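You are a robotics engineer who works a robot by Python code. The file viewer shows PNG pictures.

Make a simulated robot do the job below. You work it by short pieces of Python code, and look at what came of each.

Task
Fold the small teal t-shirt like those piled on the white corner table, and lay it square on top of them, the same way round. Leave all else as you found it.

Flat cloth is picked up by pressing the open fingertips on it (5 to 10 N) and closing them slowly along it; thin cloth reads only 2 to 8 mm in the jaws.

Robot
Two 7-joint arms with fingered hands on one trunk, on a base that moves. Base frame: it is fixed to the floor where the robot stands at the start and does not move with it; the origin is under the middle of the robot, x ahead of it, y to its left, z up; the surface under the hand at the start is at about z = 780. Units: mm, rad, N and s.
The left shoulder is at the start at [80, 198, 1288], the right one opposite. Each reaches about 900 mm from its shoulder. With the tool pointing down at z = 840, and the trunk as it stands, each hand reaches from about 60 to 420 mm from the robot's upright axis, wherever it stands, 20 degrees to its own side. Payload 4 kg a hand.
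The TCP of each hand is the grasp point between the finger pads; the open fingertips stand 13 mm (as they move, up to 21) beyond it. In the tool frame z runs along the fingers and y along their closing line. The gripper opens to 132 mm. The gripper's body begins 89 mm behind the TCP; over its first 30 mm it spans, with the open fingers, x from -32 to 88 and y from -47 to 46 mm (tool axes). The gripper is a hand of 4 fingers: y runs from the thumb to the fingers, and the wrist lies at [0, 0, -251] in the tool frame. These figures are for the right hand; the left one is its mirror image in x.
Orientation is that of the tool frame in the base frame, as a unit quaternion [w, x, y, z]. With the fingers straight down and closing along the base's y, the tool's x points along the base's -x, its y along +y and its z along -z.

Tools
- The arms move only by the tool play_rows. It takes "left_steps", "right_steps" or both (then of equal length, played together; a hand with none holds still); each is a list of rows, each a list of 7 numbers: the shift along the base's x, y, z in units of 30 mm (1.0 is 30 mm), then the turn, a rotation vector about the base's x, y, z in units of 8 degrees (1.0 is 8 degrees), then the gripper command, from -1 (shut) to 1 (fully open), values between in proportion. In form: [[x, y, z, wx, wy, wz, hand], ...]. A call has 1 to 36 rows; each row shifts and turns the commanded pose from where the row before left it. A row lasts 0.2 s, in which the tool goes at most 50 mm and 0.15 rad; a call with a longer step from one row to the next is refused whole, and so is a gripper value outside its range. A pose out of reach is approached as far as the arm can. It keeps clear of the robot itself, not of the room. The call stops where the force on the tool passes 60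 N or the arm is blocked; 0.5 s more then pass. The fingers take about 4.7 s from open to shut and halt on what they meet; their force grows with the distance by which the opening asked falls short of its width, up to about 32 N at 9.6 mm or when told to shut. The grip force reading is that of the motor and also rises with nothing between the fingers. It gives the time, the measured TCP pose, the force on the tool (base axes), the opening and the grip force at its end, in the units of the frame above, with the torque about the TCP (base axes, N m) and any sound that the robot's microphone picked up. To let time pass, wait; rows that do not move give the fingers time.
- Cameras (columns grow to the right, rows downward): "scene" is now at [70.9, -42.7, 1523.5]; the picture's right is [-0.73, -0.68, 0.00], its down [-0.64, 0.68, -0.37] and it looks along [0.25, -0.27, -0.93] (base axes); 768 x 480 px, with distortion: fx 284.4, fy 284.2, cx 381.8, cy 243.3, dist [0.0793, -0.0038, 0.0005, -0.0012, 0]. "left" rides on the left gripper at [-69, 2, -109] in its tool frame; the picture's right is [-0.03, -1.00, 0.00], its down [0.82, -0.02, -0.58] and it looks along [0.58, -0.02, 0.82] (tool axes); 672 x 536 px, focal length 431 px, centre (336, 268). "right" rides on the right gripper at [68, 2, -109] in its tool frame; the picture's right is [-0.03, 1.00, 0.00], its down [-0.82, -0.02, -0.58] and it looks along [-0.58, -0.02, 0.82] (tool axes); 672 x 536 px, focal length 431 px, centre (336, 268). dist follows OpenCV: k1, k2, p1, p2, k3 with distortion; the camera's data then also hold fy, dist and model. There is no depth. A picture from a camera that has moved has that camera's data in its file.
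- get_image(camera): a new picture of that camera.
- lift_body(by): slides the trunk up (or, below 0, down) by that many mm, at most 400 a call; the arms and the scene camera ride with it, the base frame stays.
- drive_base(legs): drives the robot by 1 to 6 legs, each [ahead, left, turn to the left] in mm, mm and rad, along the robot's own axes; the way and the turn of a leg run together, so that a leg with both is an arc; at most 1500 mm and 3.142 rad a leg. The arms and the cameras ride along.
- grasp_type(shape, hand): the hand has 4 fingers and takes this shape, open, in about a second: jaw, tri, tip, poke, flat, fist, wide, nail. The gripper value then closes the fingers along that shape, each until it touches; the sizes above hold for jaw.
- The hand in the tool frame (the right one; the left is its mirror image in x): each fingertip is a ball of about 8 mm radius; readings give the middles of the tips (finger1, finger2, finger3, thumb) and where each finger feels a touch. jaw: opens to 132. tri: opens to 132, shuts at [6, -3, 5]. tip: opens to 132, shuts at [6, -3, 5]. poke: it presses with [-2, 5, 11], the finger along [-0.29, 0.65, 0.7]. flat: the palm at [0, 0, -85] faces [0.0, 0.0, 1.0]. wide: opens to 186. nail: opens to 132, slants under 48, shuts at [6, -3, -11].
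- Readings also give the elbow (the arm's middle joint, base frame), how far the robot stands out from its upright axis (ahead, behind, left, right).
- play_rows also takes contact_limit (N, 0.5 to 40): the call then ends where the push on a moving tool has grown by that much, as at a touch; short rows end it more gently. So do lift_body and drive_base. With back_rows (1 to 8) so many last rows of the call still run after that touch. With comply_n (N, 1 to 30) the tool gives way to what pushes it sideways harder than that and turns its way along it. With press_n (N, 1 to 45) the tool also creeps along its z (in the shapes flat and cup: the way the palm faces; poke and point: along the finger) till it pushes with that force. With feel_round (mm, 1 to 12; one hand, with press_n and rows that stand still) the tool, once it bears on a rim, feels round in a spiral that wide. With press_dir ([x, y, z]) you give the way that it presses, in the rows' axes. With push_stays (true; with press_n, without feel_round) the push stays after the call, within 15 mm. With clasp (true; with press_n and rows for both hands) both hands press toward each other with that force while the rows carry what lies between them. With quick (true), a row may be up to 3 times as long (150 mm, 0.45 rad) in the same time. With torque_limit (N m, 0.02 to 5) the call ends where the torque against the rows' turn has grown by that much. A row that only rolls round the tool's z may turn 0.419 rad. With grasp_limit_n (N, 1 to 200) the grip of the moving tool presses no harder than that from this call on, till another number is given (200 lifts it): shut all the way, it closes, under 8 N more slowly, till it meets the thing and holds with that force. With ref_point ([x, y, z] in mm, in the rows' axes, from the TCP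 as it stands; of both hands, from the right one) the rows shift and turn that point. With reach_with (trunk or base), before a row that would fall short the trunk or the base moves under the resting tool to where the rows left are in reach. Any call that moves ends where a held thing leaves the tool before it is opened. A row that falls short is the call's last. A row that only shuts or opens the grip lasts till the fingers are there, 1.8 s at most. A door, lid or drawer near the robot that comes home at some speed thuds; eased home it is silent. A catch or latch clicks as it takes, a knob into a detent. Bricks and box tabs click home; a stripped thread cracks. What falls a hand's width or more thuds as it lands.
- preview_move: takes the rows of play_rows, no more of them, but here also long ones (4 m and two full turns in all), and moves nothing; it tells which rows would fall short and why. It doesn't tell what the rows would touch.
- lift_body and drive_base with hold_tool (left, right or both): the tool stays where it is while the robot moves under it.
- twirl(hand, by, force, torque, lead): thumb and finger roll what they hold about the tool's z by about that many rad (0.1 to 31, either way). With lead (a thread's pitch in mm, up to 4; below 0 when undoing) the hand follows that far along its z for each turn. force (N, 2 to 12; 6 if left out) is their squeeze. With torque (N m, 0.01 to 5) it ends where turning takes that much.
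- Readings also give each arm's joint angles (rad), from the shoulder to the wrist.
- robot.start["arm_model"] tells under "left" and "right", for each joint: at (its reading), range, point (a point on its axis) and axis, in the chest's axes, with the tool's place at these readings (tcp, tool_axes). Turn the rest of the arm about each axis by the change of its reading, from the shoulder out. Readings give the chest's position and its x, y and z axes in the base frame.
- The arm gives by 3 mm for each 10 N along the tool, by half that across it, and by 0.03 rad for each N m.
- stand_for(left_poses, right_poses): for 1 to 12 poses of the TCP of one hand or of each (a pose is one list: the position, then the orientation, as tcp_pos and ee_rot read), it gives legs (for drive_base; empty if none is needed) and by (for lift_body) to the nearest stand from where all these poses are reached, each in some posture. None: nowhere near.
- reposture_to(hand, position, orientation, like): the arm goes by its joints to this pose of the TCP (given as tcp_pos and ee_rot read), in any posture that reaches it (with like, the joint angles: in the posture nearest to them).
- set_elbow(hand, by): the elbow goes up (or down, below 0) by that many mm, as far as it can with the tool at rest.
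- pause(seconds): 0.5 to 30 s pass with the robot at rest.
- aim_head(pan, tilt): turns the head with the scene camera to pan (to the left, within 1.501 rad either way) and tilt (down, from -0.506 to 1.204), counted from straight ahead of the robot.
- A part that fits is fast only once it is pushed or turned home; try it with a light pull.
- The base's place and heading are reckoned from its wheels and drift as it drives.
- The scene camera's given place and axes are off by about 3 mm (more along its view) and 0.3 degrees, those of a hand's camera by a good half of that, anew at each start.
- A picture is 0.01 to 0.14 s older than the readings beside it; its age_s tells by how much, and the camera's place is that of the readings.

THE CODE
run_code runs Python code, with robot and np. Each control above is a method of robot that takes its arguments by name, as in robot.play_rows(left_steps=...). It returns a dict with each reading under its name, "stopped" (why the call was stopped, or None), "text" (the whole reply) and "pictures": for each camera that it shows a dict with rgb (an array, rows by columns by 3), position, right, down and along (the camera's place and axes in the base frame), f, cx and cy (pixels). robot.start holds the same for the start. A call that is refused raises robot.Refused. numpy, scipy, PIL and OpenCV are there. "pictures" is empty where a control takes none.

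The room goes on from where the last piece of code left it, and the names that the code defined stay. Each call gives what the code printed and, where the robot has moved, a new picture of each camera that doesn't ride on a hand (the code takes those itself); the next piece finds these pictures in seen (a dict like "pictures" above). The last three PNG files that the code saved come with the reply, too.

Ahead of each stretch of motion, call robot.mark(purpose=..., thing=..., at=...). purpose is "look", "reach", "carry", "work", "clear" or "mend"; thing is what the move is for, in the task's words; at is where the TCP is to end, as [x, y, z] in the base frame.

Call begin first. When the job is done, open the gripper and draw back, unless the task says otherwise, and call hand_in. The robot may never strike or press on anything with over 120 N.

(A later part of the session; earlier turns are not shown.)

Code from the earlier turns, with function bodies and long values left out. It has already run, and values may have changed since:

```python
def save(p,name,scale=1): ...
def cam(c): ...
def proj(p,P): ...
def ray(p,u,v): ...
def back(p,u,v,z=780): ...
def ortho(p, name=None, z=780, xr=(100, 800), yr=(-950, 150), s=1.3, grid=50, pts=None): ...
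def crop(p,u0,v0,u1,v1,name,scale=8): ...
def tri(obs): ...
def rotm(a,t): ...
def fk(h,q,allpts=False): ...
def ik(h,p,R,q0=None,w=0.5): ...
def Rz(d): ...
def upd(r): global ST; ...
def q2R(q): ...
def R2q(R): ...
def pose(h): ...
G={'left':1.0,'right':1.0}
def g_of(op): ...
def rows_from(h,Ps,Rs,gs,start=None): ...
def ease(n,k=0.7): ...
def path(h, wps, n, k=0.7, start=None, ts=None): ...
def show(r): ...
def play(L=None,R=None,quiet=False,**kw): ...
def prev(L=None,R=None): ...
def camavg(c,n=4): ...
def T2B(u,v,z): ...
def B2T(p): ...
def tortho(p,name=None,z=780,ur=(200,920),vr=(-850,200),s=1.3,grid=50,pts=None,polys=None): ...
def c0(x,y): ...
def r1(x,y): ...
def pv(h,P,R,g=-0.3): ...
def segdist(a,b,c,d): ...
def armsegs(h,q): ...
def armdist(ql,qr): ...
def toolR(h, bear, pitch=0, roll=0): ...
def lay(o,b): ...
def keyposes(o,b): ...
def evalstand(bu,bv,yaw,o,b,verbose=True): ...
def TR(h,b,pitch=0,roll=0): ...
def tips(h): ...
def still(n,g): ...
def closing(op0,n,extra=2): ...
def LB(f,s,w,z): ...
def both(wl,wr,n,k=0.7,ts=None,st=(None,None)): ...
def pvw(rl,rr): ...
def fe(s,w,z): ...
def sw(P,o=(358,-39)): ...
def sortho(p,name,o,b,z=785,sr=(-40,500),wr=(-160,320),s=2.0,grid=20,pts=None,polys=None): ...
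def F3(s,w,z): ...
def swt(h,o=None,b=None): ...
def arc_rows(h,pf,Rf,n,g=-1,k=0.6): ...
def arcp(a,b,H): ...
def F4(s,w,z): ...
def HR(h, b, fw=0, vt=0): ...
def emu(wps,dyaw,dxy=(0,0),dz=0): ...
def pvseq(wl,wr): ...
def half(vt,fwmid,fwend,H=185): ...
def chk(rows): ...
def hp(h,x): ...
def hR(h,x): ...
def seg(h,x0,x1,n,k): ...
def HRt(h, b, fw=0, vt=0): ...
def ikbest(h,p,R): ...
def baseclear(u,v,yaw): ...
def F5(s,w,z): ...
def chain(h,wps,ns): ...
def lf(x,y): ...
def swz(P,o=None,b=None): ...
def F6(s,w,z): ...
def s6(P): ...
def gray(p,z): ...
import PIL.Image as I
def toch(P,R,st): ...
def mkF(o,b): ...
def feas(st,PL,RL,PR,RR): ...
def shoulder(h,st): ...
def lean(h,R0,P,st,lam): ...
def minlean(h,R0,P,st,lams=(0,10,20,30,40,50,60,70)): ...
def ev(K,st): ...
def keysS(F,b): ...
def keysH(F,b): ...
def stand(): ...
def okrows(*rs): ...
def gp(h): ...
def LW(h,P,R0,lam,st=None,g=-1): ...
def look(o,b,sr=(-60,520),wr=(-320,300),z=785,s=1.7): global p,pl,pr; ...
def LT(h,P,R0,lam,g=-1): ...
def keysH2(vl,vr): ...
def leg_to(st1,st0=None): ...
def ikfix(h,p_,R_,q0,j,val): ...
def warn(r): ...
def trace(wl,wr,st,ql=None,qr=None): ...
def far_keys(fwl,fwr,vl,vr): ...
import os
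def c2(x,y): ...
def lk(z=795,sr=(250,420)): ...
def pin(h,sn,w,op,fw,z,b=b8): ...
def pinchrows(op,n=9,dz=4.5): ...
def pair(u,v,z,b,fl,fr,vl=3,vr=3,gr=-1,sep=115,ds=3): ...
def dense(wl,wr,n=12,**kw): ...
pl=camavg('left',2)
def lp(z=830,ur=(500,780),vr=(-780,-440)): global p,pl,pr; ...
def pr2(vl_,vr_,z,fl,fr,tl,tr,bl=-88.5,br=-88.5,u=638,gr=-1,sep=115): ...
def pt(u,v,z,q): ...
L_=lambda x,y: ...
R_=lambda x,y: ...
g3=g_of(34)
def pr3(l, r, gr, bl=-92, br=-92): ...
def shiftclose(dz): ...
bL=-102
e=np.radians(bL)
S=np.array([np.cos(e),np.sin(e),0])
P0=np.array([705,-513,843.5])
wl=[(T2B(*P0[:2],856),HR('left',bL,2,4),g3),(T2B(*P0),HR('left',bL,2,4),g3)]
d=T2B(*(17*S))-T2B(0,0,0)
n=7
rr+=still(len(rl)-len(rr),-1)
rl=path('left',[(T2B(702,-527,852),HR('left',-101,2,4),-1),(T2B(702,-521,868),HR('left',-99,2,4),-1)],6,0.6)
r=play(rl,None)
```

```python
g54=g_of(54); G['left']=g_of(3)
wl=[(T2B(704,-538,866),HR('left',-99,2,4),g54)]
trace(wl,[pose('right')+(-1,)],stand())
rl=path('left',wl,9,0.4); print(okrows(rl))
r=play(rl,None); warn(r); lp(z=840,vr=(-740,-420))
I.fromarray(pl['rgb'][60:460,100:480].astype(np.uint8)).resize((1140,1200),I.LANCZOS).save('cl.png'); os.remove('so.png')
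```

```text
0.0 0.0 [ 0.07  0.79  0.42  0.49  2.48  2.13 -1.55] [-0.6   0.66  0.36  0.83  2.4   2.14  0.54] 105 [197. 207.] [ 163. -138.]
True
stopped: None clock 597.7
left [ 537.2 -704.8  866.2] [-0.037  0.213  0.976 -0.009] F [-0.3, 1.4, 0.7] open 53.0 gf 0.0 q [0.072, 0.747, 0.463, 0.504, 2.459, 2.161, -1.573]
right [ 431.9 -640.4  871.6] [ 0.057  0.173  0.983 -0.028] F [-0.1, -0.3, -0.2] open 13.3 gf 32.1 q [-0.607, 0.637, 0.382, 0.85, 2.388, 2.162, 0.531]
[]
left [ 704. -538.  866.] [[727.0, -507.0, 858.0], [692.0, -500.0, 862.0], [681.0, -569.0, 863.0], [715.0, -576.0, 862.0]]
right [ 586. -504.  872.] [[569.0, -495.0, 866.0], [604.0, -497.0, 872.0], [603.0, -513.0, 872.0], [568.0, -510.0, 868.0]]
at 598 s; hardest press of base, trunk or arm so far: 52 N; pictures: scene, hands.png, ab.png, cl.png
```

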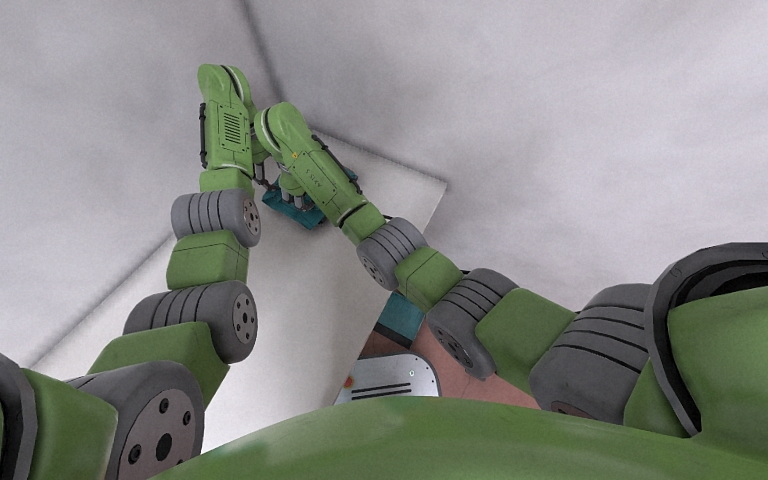

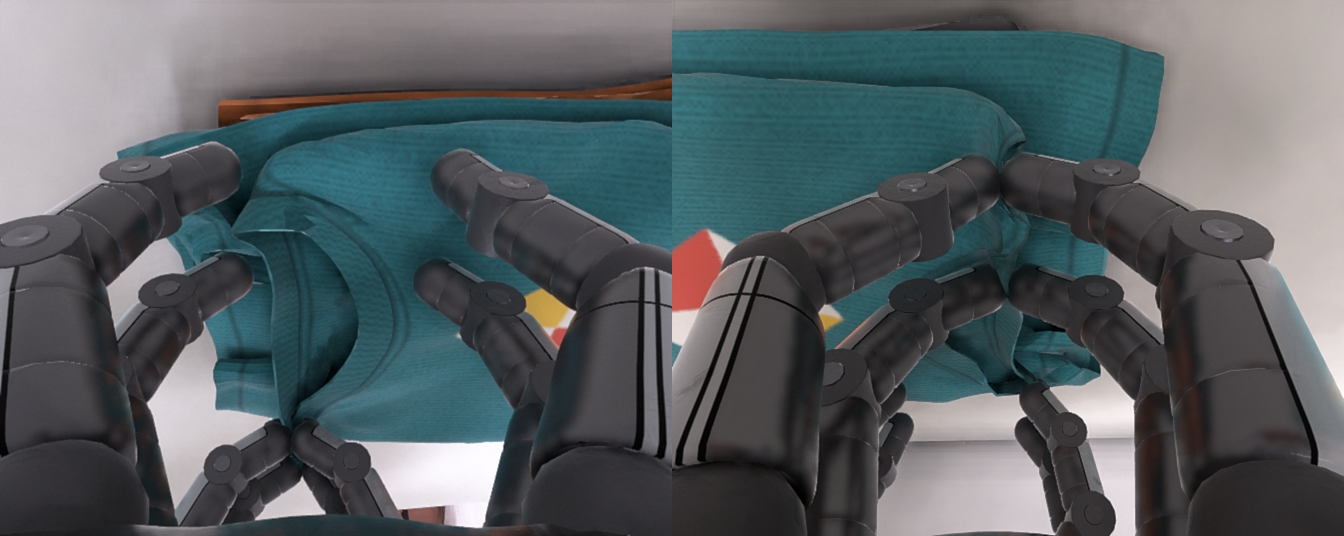

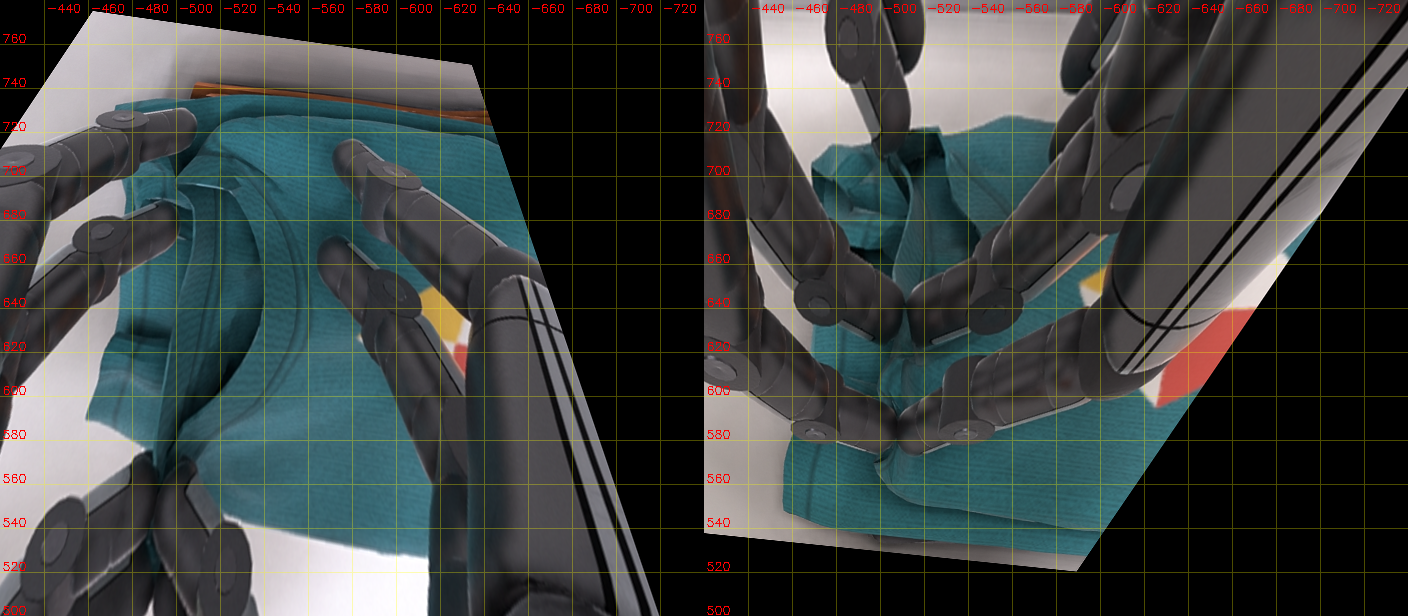

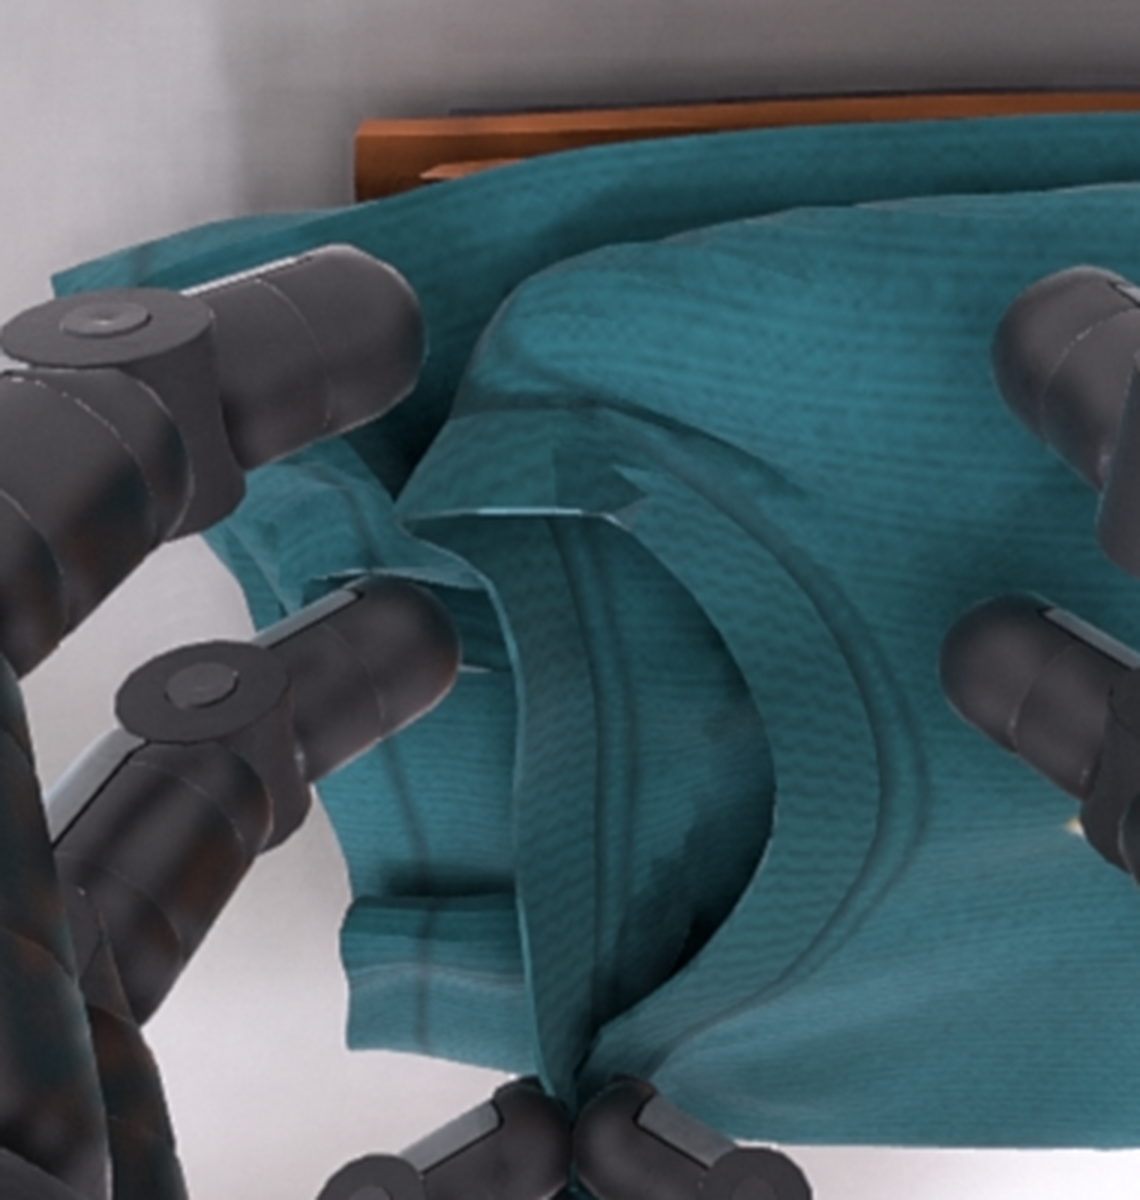

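```python
bL=-96
wl=[(T2B(702,-532,858),HR('left',bL,0,4),g54),(T2B(702,-532,845.5),HR('left',bL,-1,4),g54)]
trace(wl+[(T2B(702,-532,842),HR('left',bL,-1,4),g54)],[pose('right')+(-1,)]*3,stand())
rl=path('left',wl,6,0.6,ts=[0,.5,1]); n=9
rl+=[list(np.r_[0,0,-dz/30,0,0,0,g_of(o)]) for o,dz in zip(np.linspace(54,0,n+1)[1:],[0,0,0,0,0,.5,.8,1,1])]+still(2,-1)
print(okrows(rl))
if pvw(rl,still(len(rl),-1)):
    r=play(rl,None,grasp_limit_n=14); warn(r); lp(z=840,vr=(-740,-420))
    I.fromarray(pl['rgb'][60:460,140:520].astype(np.uint8)).resize((1140,1200),I.LANCZOS).save('cl.png'); os.remove('so.png')
```

```text
0.0 0.0 [ 0.07  0.79  0.41  0.48  2.45  2.14 -1.5 ] [-0.6   0.66  0.36  0.83  2.4   2.14  0.54] 102 [197. 207.] [ 163. -138.]
0.0 0.0 [ 0.06  0.82  0.35  0.46  2.47  2.09 -1.47] [-0.6   0.66  0.36  0.83  2.4   2.14  0.54] 99 [201. 206.] [ 163. -138.]
0.0 0.0 [ 0.06  0.83  0.33  0.46  2.48  2.08 -1.46] [-0.6   0.66  0.36  0.83  2.4   2.14  0.54] 99 [202. 206.] [ 163. -138.]
True
every row is in reach
stopped: None clock 602.8
left [ 536.6 -698.6  841.9] [-0.034  0.181  0.983  0.013] F [1.0, 0.0, -0.2] open 6.8 gf 14.2 q [0.063, 0.778, 0.384, 0.487, 2.461, 2.11, -1.477]
right [ 431.9 -640.4  871.6] [ 0.057  0.173  0.983 -0.028] F [0.0, -0.3, 0.0] open 13.3 gf 31.7 q [-0.607, 0.637, 0.382, 0.85, 2.389, 2.162, 0.531]
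[]
left [ 702. -532.  842.] [[720.0, -531.0, 840.0], [684.0, -522.0, 839.0], [683.0, -539.0, 840.0], [719.0, -541.0, 838.0]]
right [ 586. -504.  872.] [[569.0, -495.0, 866.0], [604.0, -497.0, 872.0], [603.0, -513.0, 872.0], [568.0, -510.0, 868.0]]
at 604 s; hardest press of base, trunk or arm so far: 52 N; pictures: scene, hands.png, ab.png, cl.png
```

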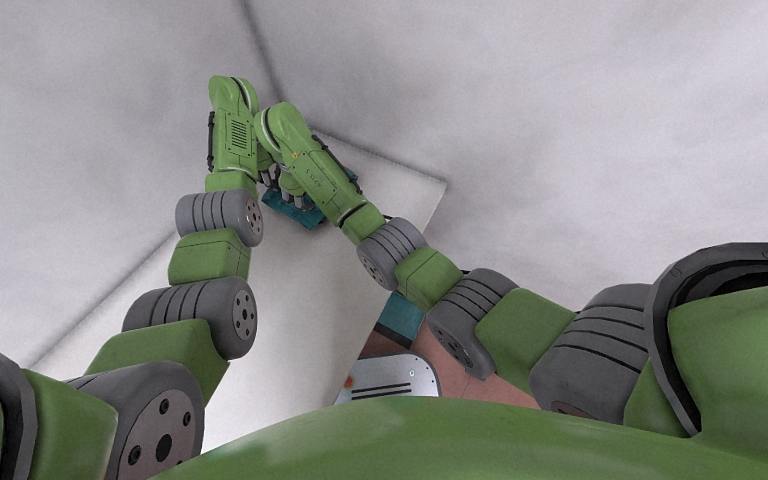

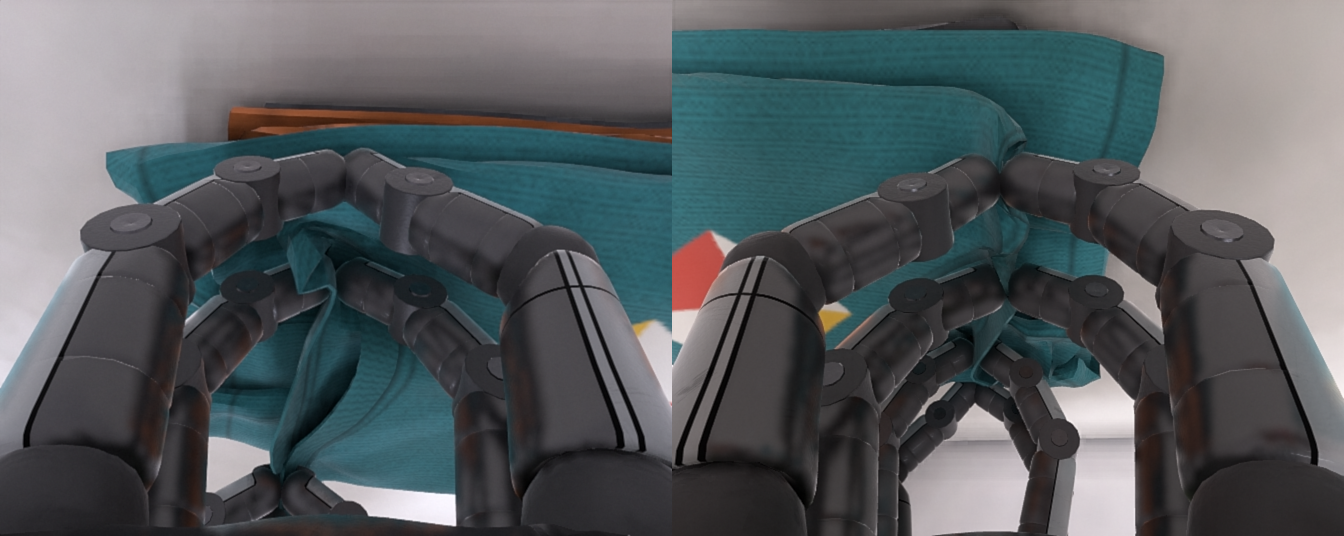

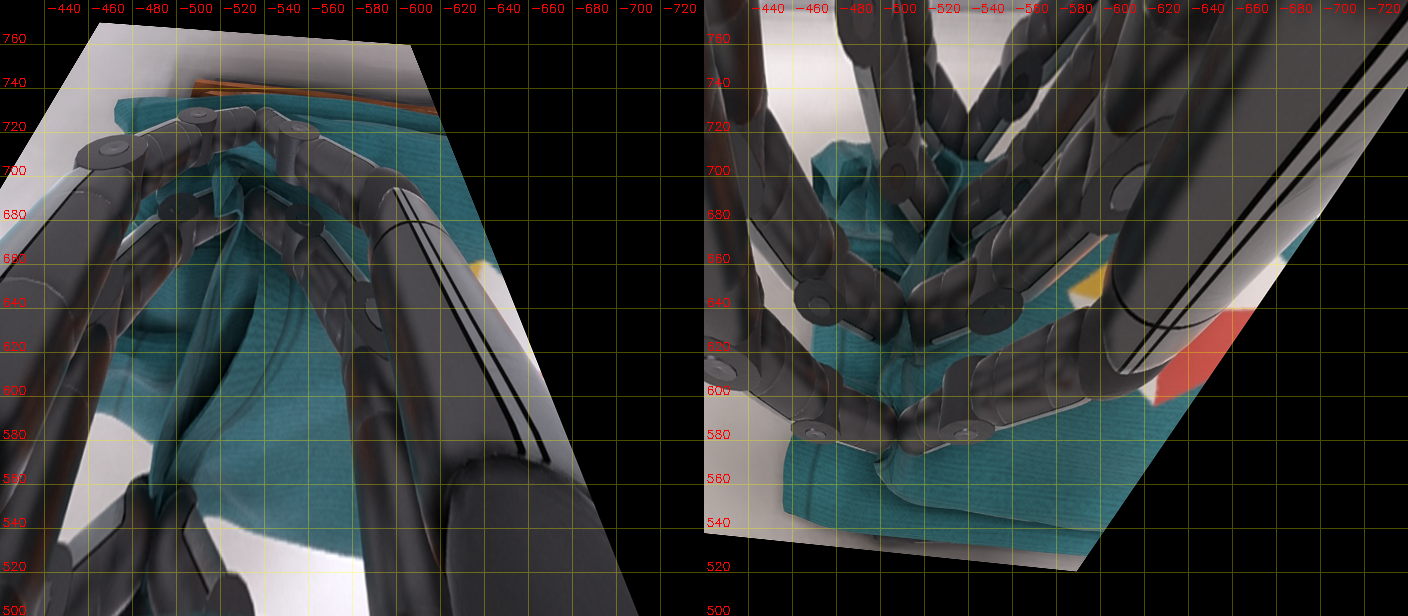

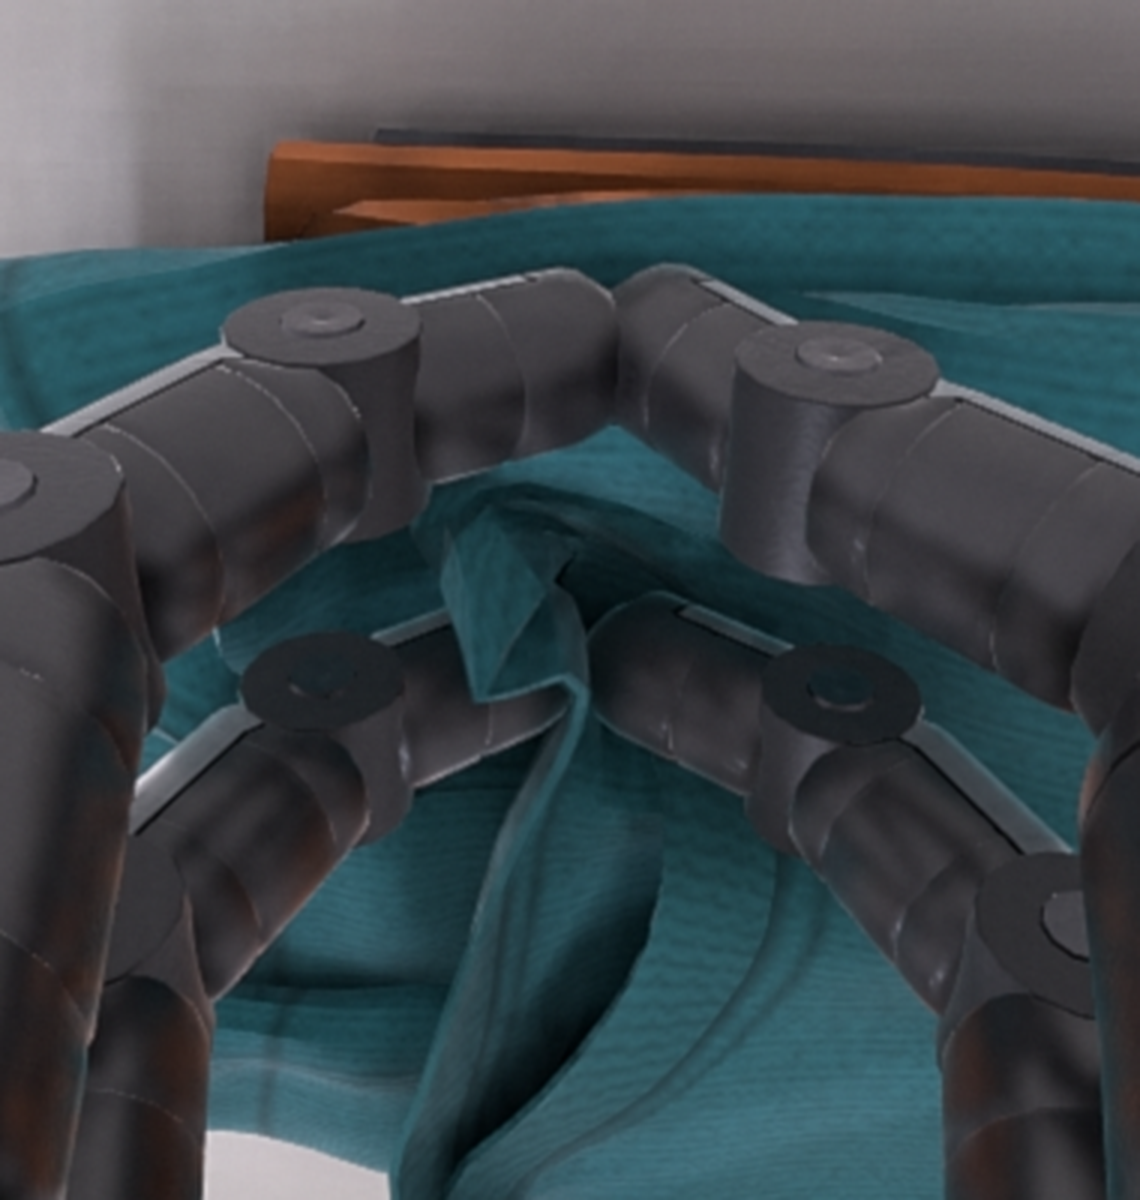

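```python
wl=[(T2B(702,-530,862),HR('left',-96,1,4),-1),(T2B(702,-515,877),HR('left',-95,4,4),-1),(T2B(702,-495,874),HR('left',-94,6,4),-1)]
wr=[(T2B(586,-503,875),HR('right',-95,3,7),-1),(T2B(586,-488,879),HR('right',-94,4,7),-1),(T2B(586,-468,876),HR('right',-94,6,7),-1)]
trace(wl,wr,stand())
rl,rr=both(wl,wr,11,k=0.6,ts=[0,.3,.65,1]); print(okrows(rl,rr))
if pvw(rl,rr):
    robot.mark(purpose='work',thing='small teal t-shirt',at=T2B(644,-468,856).tolist())
    r=play(rl,rr); warn(r); lp(z=836,vr=(-740,-420))
```

```text
0.0 0.0 [ 0.07  0.75  0.45  0.51  2.45  2.16 -1.52] [-0.61  0.65  0.37  0.84  2.38  2.15  0.54] 102 [192. 207.] [ 162. -138.]
0.0 0.0 [ 0.11  0.6   0.6   0.6   2.43  2.26 -1.58] [-0.64  0.62  0.4   0.86  2.34  2.18  0.53] 105 [172. 209.] [ 156. -138.]
0.0 0.0 [ 0.14  0.47  0.69  0.68  2.43  2.29 -1.62] [-0.69  0.58  0.43  0.9   2.29  2.19  0.56] 101 [153. 209.] [ 149. -138.]
True
every row is in reach
stopped: stopped in row 6 (left hand): the held thing left the tool; the commanded pose is now the measured one clock 607.9
left [ 538.6 -691.3  869.8] [-0.038  0.181  0.983 -0.013] F [-0.6, -0.2, -0.9] open 0.0 gf 1.9 q [0.086, 0.648, 0.557, 0.562, 2.424, 2.232, -1.562]
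right [ 433.5 -636.5  876.9] [ 0.055  0.172  0.983 -0.037] F [0.5, -0.3, -1.1] open 13.3 gf 31.7 q [-0.623, 0.625, 0.401, 0.86, 2.356, 2.182, 0.529]
[]
left [ 702. -525.  870.] [[720.0, -521.0, 863.0], [684.0, -513.0, 866.0], [682.0, -535.0, 866.0], [719.0, -533.0, 863.0]]
right [ 586. -500.  877.] [[569.0, -491.0, 872.0], [604.0, -493.0, 878.0], [603.0, -509.0, 878.0], [569.0, -506.0, 873.0]]
at 608 s; hardest press of base, trunk or arm so far: 52 N; pictures: scene, hands.png, ab.png, so.png
```

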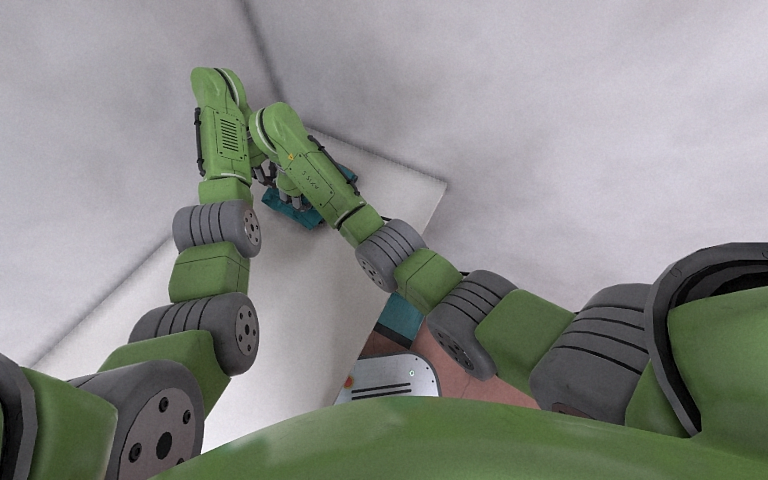

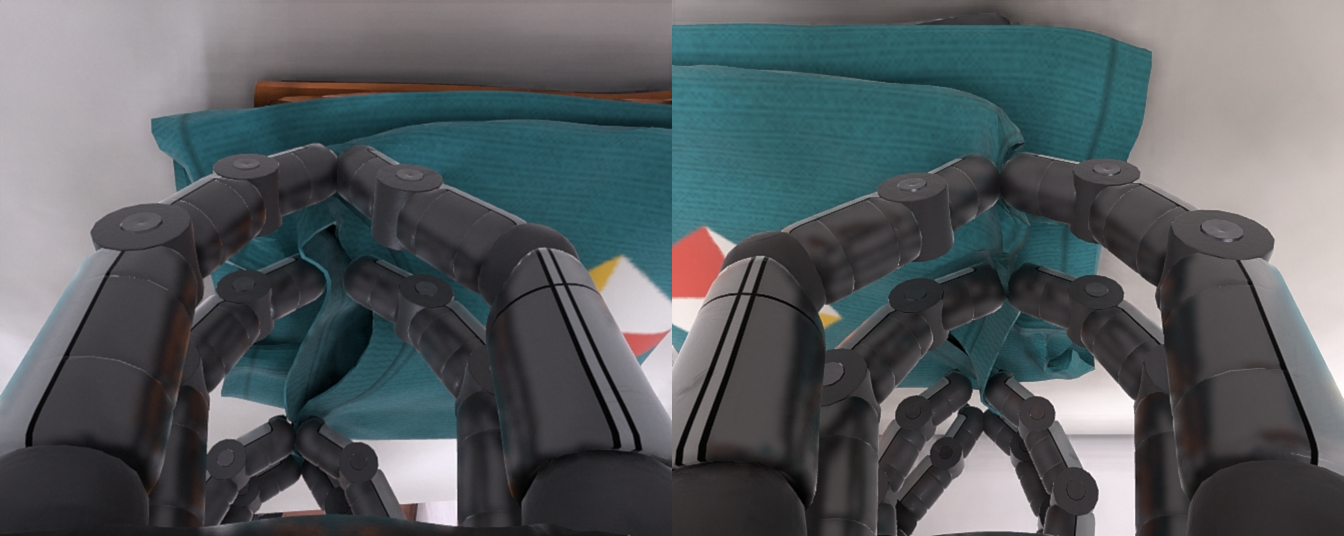

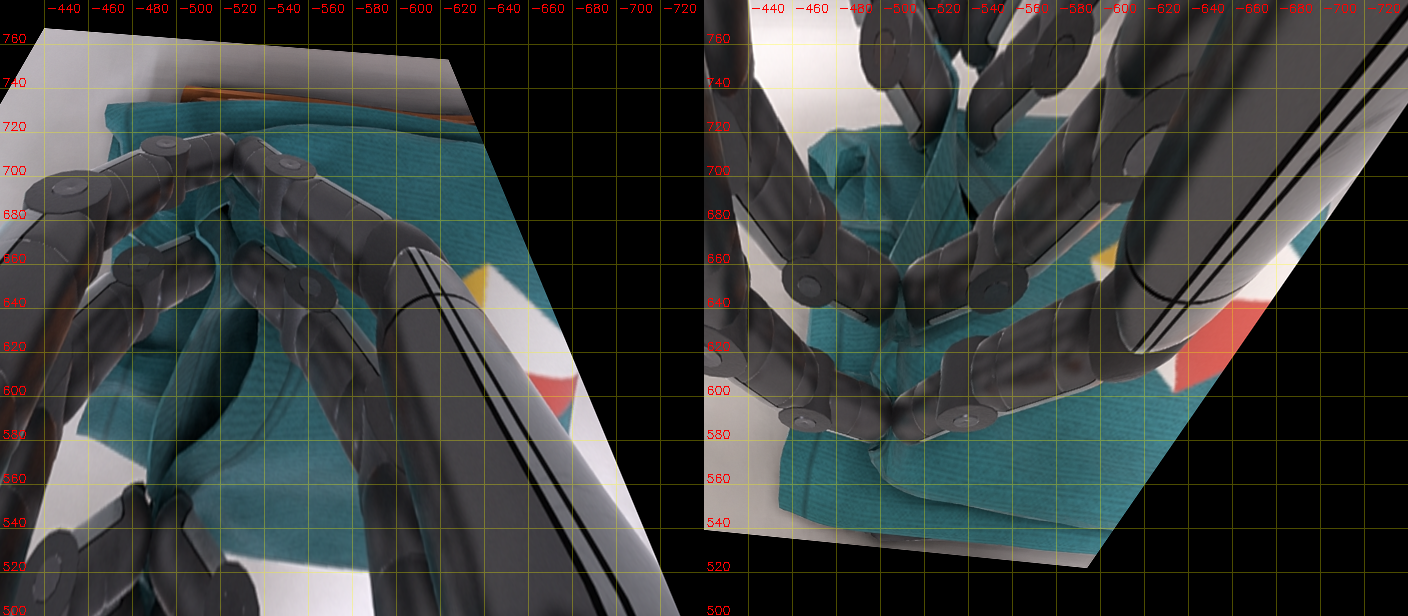

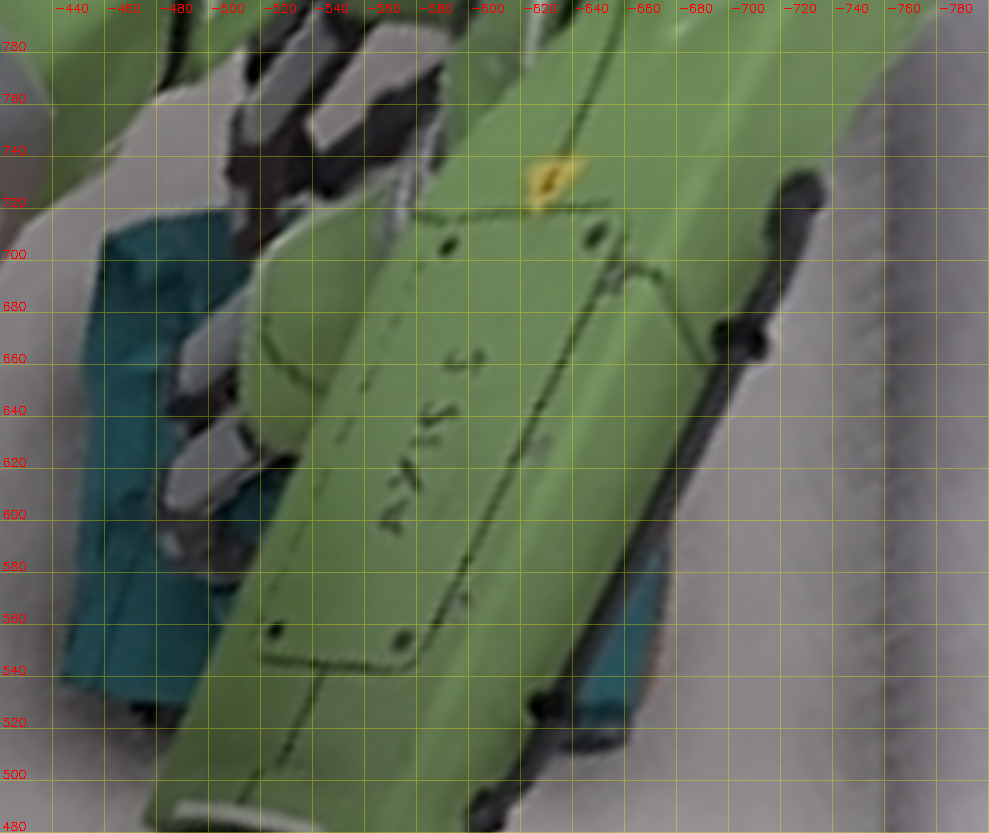

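```python
r=play(still(3,-1),None,grasp_limit_n=200); warn(r); lp(z=836,vr=(-740,-420))
I.fromarray(pl['rgb'][60:460,140:520].astype(np.uint8)).resize((1140,1200),I.LANCZOS).save('cl.png'); os.remove('so.png'); print(r['text'][-1500:])
```

```text
stopped: None clock 608.7
left [ 538.6 -691.2  869.9] [-0.039  0.182  0.982 -0.012] F [-0.6, 0.2, -0.4] open 0.0 gf 32.5 q [0.086, 0.649, 0.555, 0.56, 2.423, 2.232, -1.562]
right [ 433.5 -636.3  876.9] [ 0.055  0.172  0.983 -0.037] F [0.5, -0.4, -1.3] open 13.3 gf 32.1 q [-0.623, 0.625, 0.401, 0.86, 2.356, 2.183, 0.529]
[]
left [ 702. -525.  870.] [[720.0, -521.0, 863.0], [684.0, -517.0, 868.0], [683.0, -529.0, 869.0], [719.0, -529.0, 864.0]]
right [ 586. -499.  877.] [[569.0, -491.0, 872.0], [604.0, -493.0, 878.0], [603.0, -509.0, 878.0], [569.0, -506.0, 873.0]]
clock: 608.7
left_tcp_pos: [538.6, -691.2, 869.9]
left_ee_rot: [-0.039, 0.182, 0.982, -0.012]
left_force: [-0.6, 0.2, -0.4]
left_mean force: [-0.55, 0.03, -0.67]
left_wrist_torque: [-0.01, -0.18, 0.09]
left_opening: 0.0
left_gripper_force: 32.5
left_shape: jaw
left_fingertips: [[-18.2, 5.4, 4.9], [18.2, 5.9, 3.5], [18.0, -6.1, 2.7], [-17.6, -3.0, 4.8]]
left_joint angles: [0.086, 0.649, 0.555, 0.56, 2.423, 2.232, -1.562]
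left_elbow: [432.0, -405.0, 1100.0]
right_tcp_pos: [433.5, -636.3, 876.9]
right_ee_rot: [0.055, 0.172, 0.983, -0.037]
right_force: [0.5, -0.4, -1.3]
right_mean force: [0.63, -0.34, -1.06]
right_wrist_torque: [-0.1, 0.11, 0.11]
right_opening: 13.3
right_gripper_force: 32.1
right_shape: jaw
right_fingertips: [[17.9, 7.2, 2.7], [-17.5, 8.2, 1.0], [-17.8, -7.8, 1.9], [17.0, -7.6, 2.1]]
right_joint angles: [-0.623, 0.625, 0.401, 0.86, 2.356, 2.183, 0.529]
right_elbow: [162.0, -436.0, 1068.0]
left joints allow a turn about the tool's z of: [1.571, -4.538]
trunk travel left (down, up): [-670.0, 170.0]
robot x, y, heading: [110.0, -145.8, -1.241]
stands out: [720.0, 280.0, 320.0, 290.0]
chest position: [113.0, -148.8, 1260.0]
chest axes: [[0.3233, -0.9463, -0.0035], [0.9463, 0.3233, -0.0012], [0.0022, -0.0029, 1.0]]
head pan, tilt: [-0.12, 1.098]
hardest press of base, trunk or arm so far: 52 N
stops so far: 4
at 609 s; hardest press of base, trunk or arm so far: 52 N; pictures: scene, hands.png, ab.png, cl.png
```

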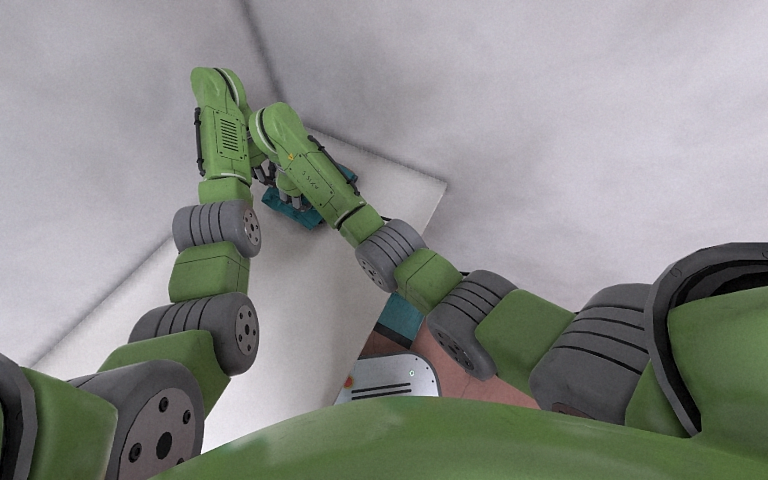

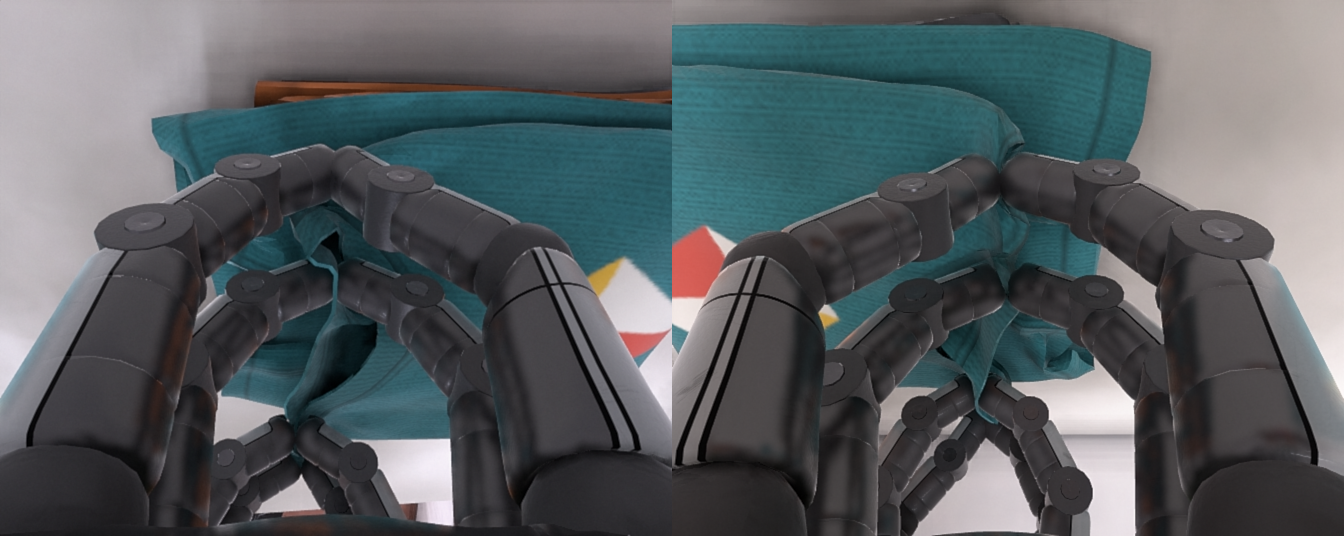

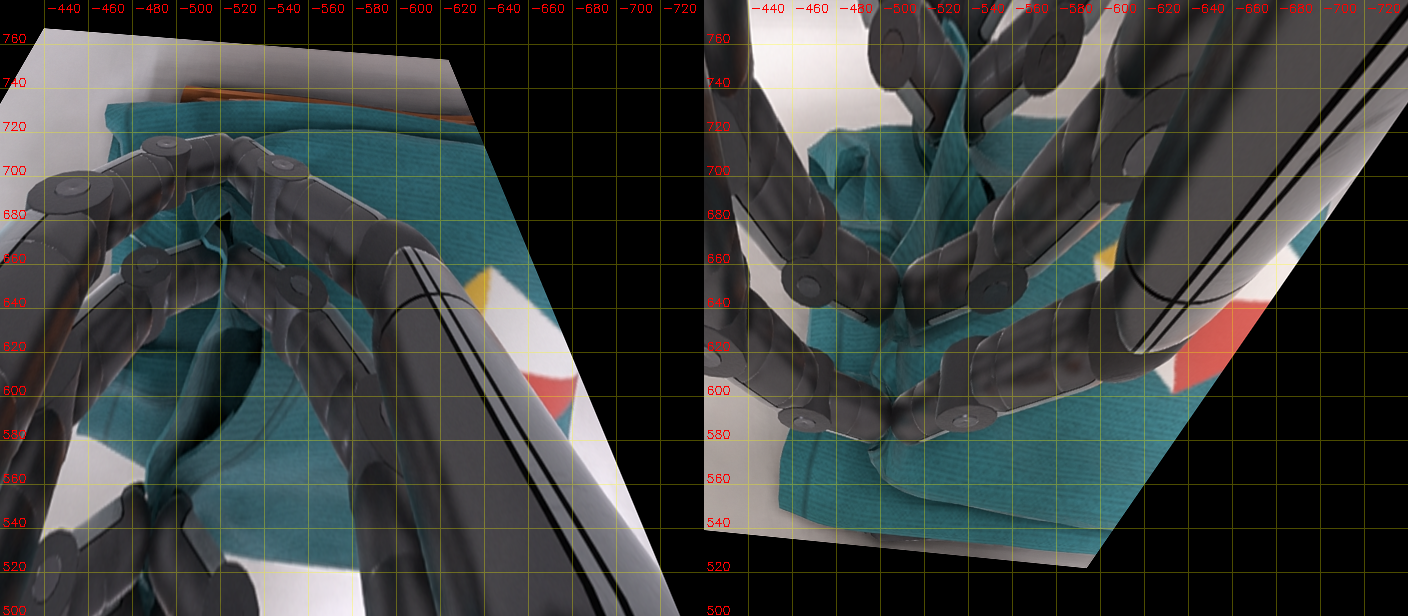

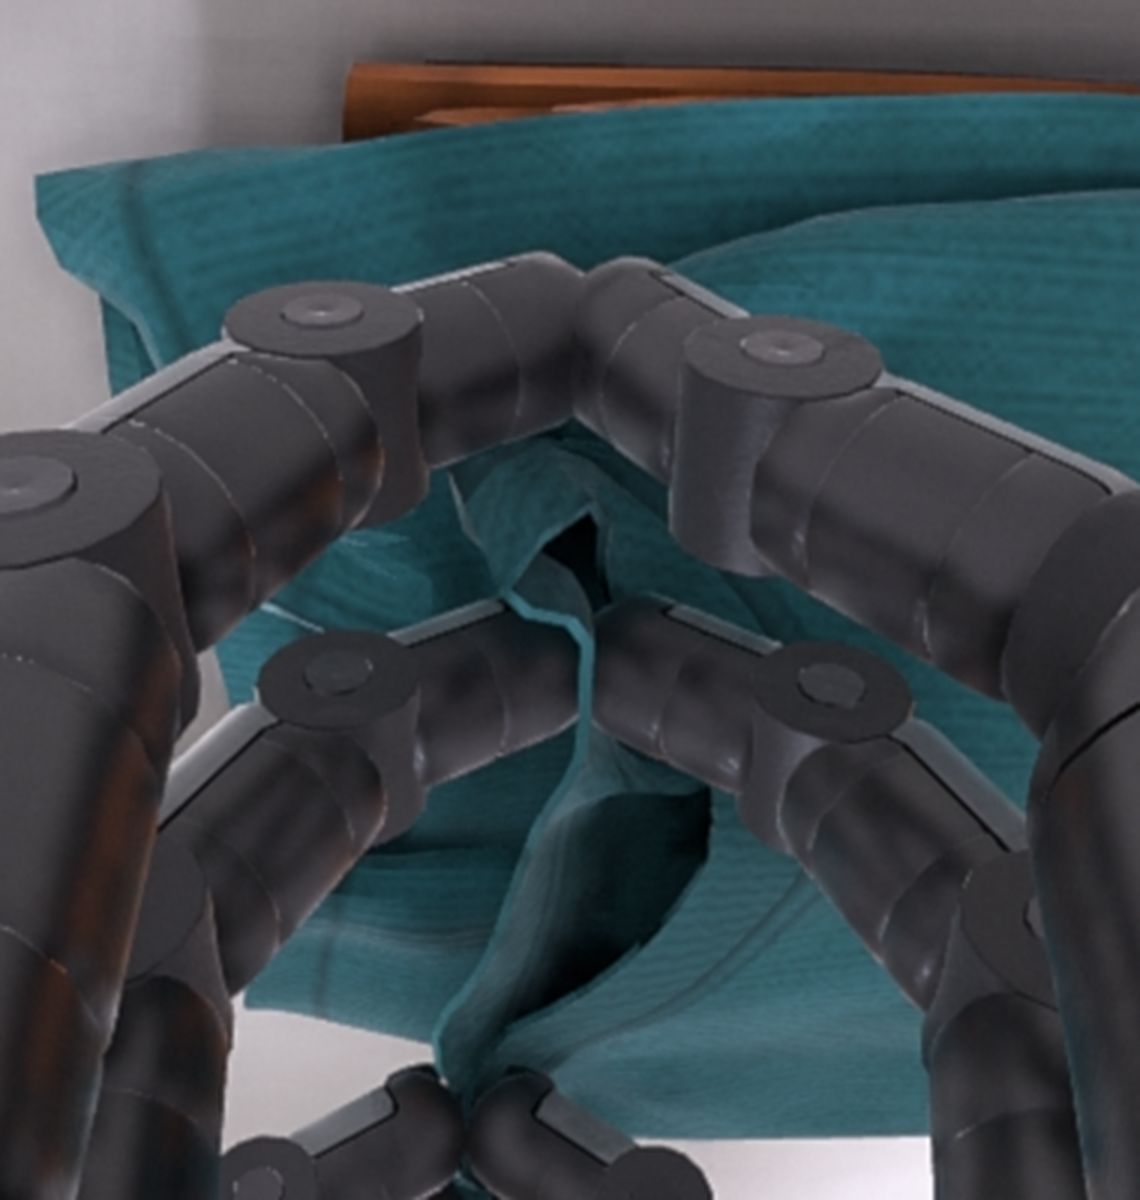

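```python
wl=[(T2B(702,-506,872),HR('left',-95,5,5),-1),(T2B(702,-488,868),HR('left',-94,6,5),-1)]
wr=[(T2B(586,-484,875),HR('right',-94,5,7),-1),(T2B(586,-468,870),HR('right',-94,6,7),-1)]
trace(wl,wr,stand())
rl,rr=both(wl,wr,8,k=0.6,ts=[0,.5,1]); print(okrows(rl,rr))
r=play(rl,rr); warn(r); lp(z=836,vr=(-740,-420))
```

```text
0.0 0.0 [ 0.13  0.55  0.62  0.62  2.45  2.27 -1.61] [-0.66  0.61  0.4   0.87  2.33  2.17  0.55] 109 [166. 210.] [ 154. -138.]
0.0 0.0 [ 0.16  0.45  0.69  0.68  2.44  2.3  -1.63] [-0.69  0.58  0.41  0.9   2.31  2.17  0.58] 107 [151. 210.] [ 149. -138.]
True
stopped: None clock 610.7
left [ 548.4 -656.   868.3] [-0.052  0.171  0.983 -0.046] F [-1.0, -0.5, 0.9] open 0.0 gf 32.6 q [0.157, 0.426, 0.723, 0.696, 2.433, 2.316, -1.644]
right [ 441.5 -606.3  870.5] [ 0.05   0.164  0.983 -0.06 ] F [-0.2, -2.4, -0.9] open 12.9 gf 31.6 q [-0.696, 0.559, 0.429, 0.913, 2.293, 2.194, 0.564]
[]
left [ 702. -488.  868.] [[720.0, -485.0, 861.0], [684.0, -481.0, 866.0], [683.0, -493.0, 868.0], [719.0, -493.0, 862.0]]
right [ 586. -468.  870.] [[569.0, -460.0, 865.0], [604.0, -463.0, 871.0], [603.0, -477.0, 872.0], [569.0, -475.0, 867.0]]
at 611 s; hardest press of base, trunk or arm so far: 52 N; pictures: scene, hands.png, ab.png, so.png
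```

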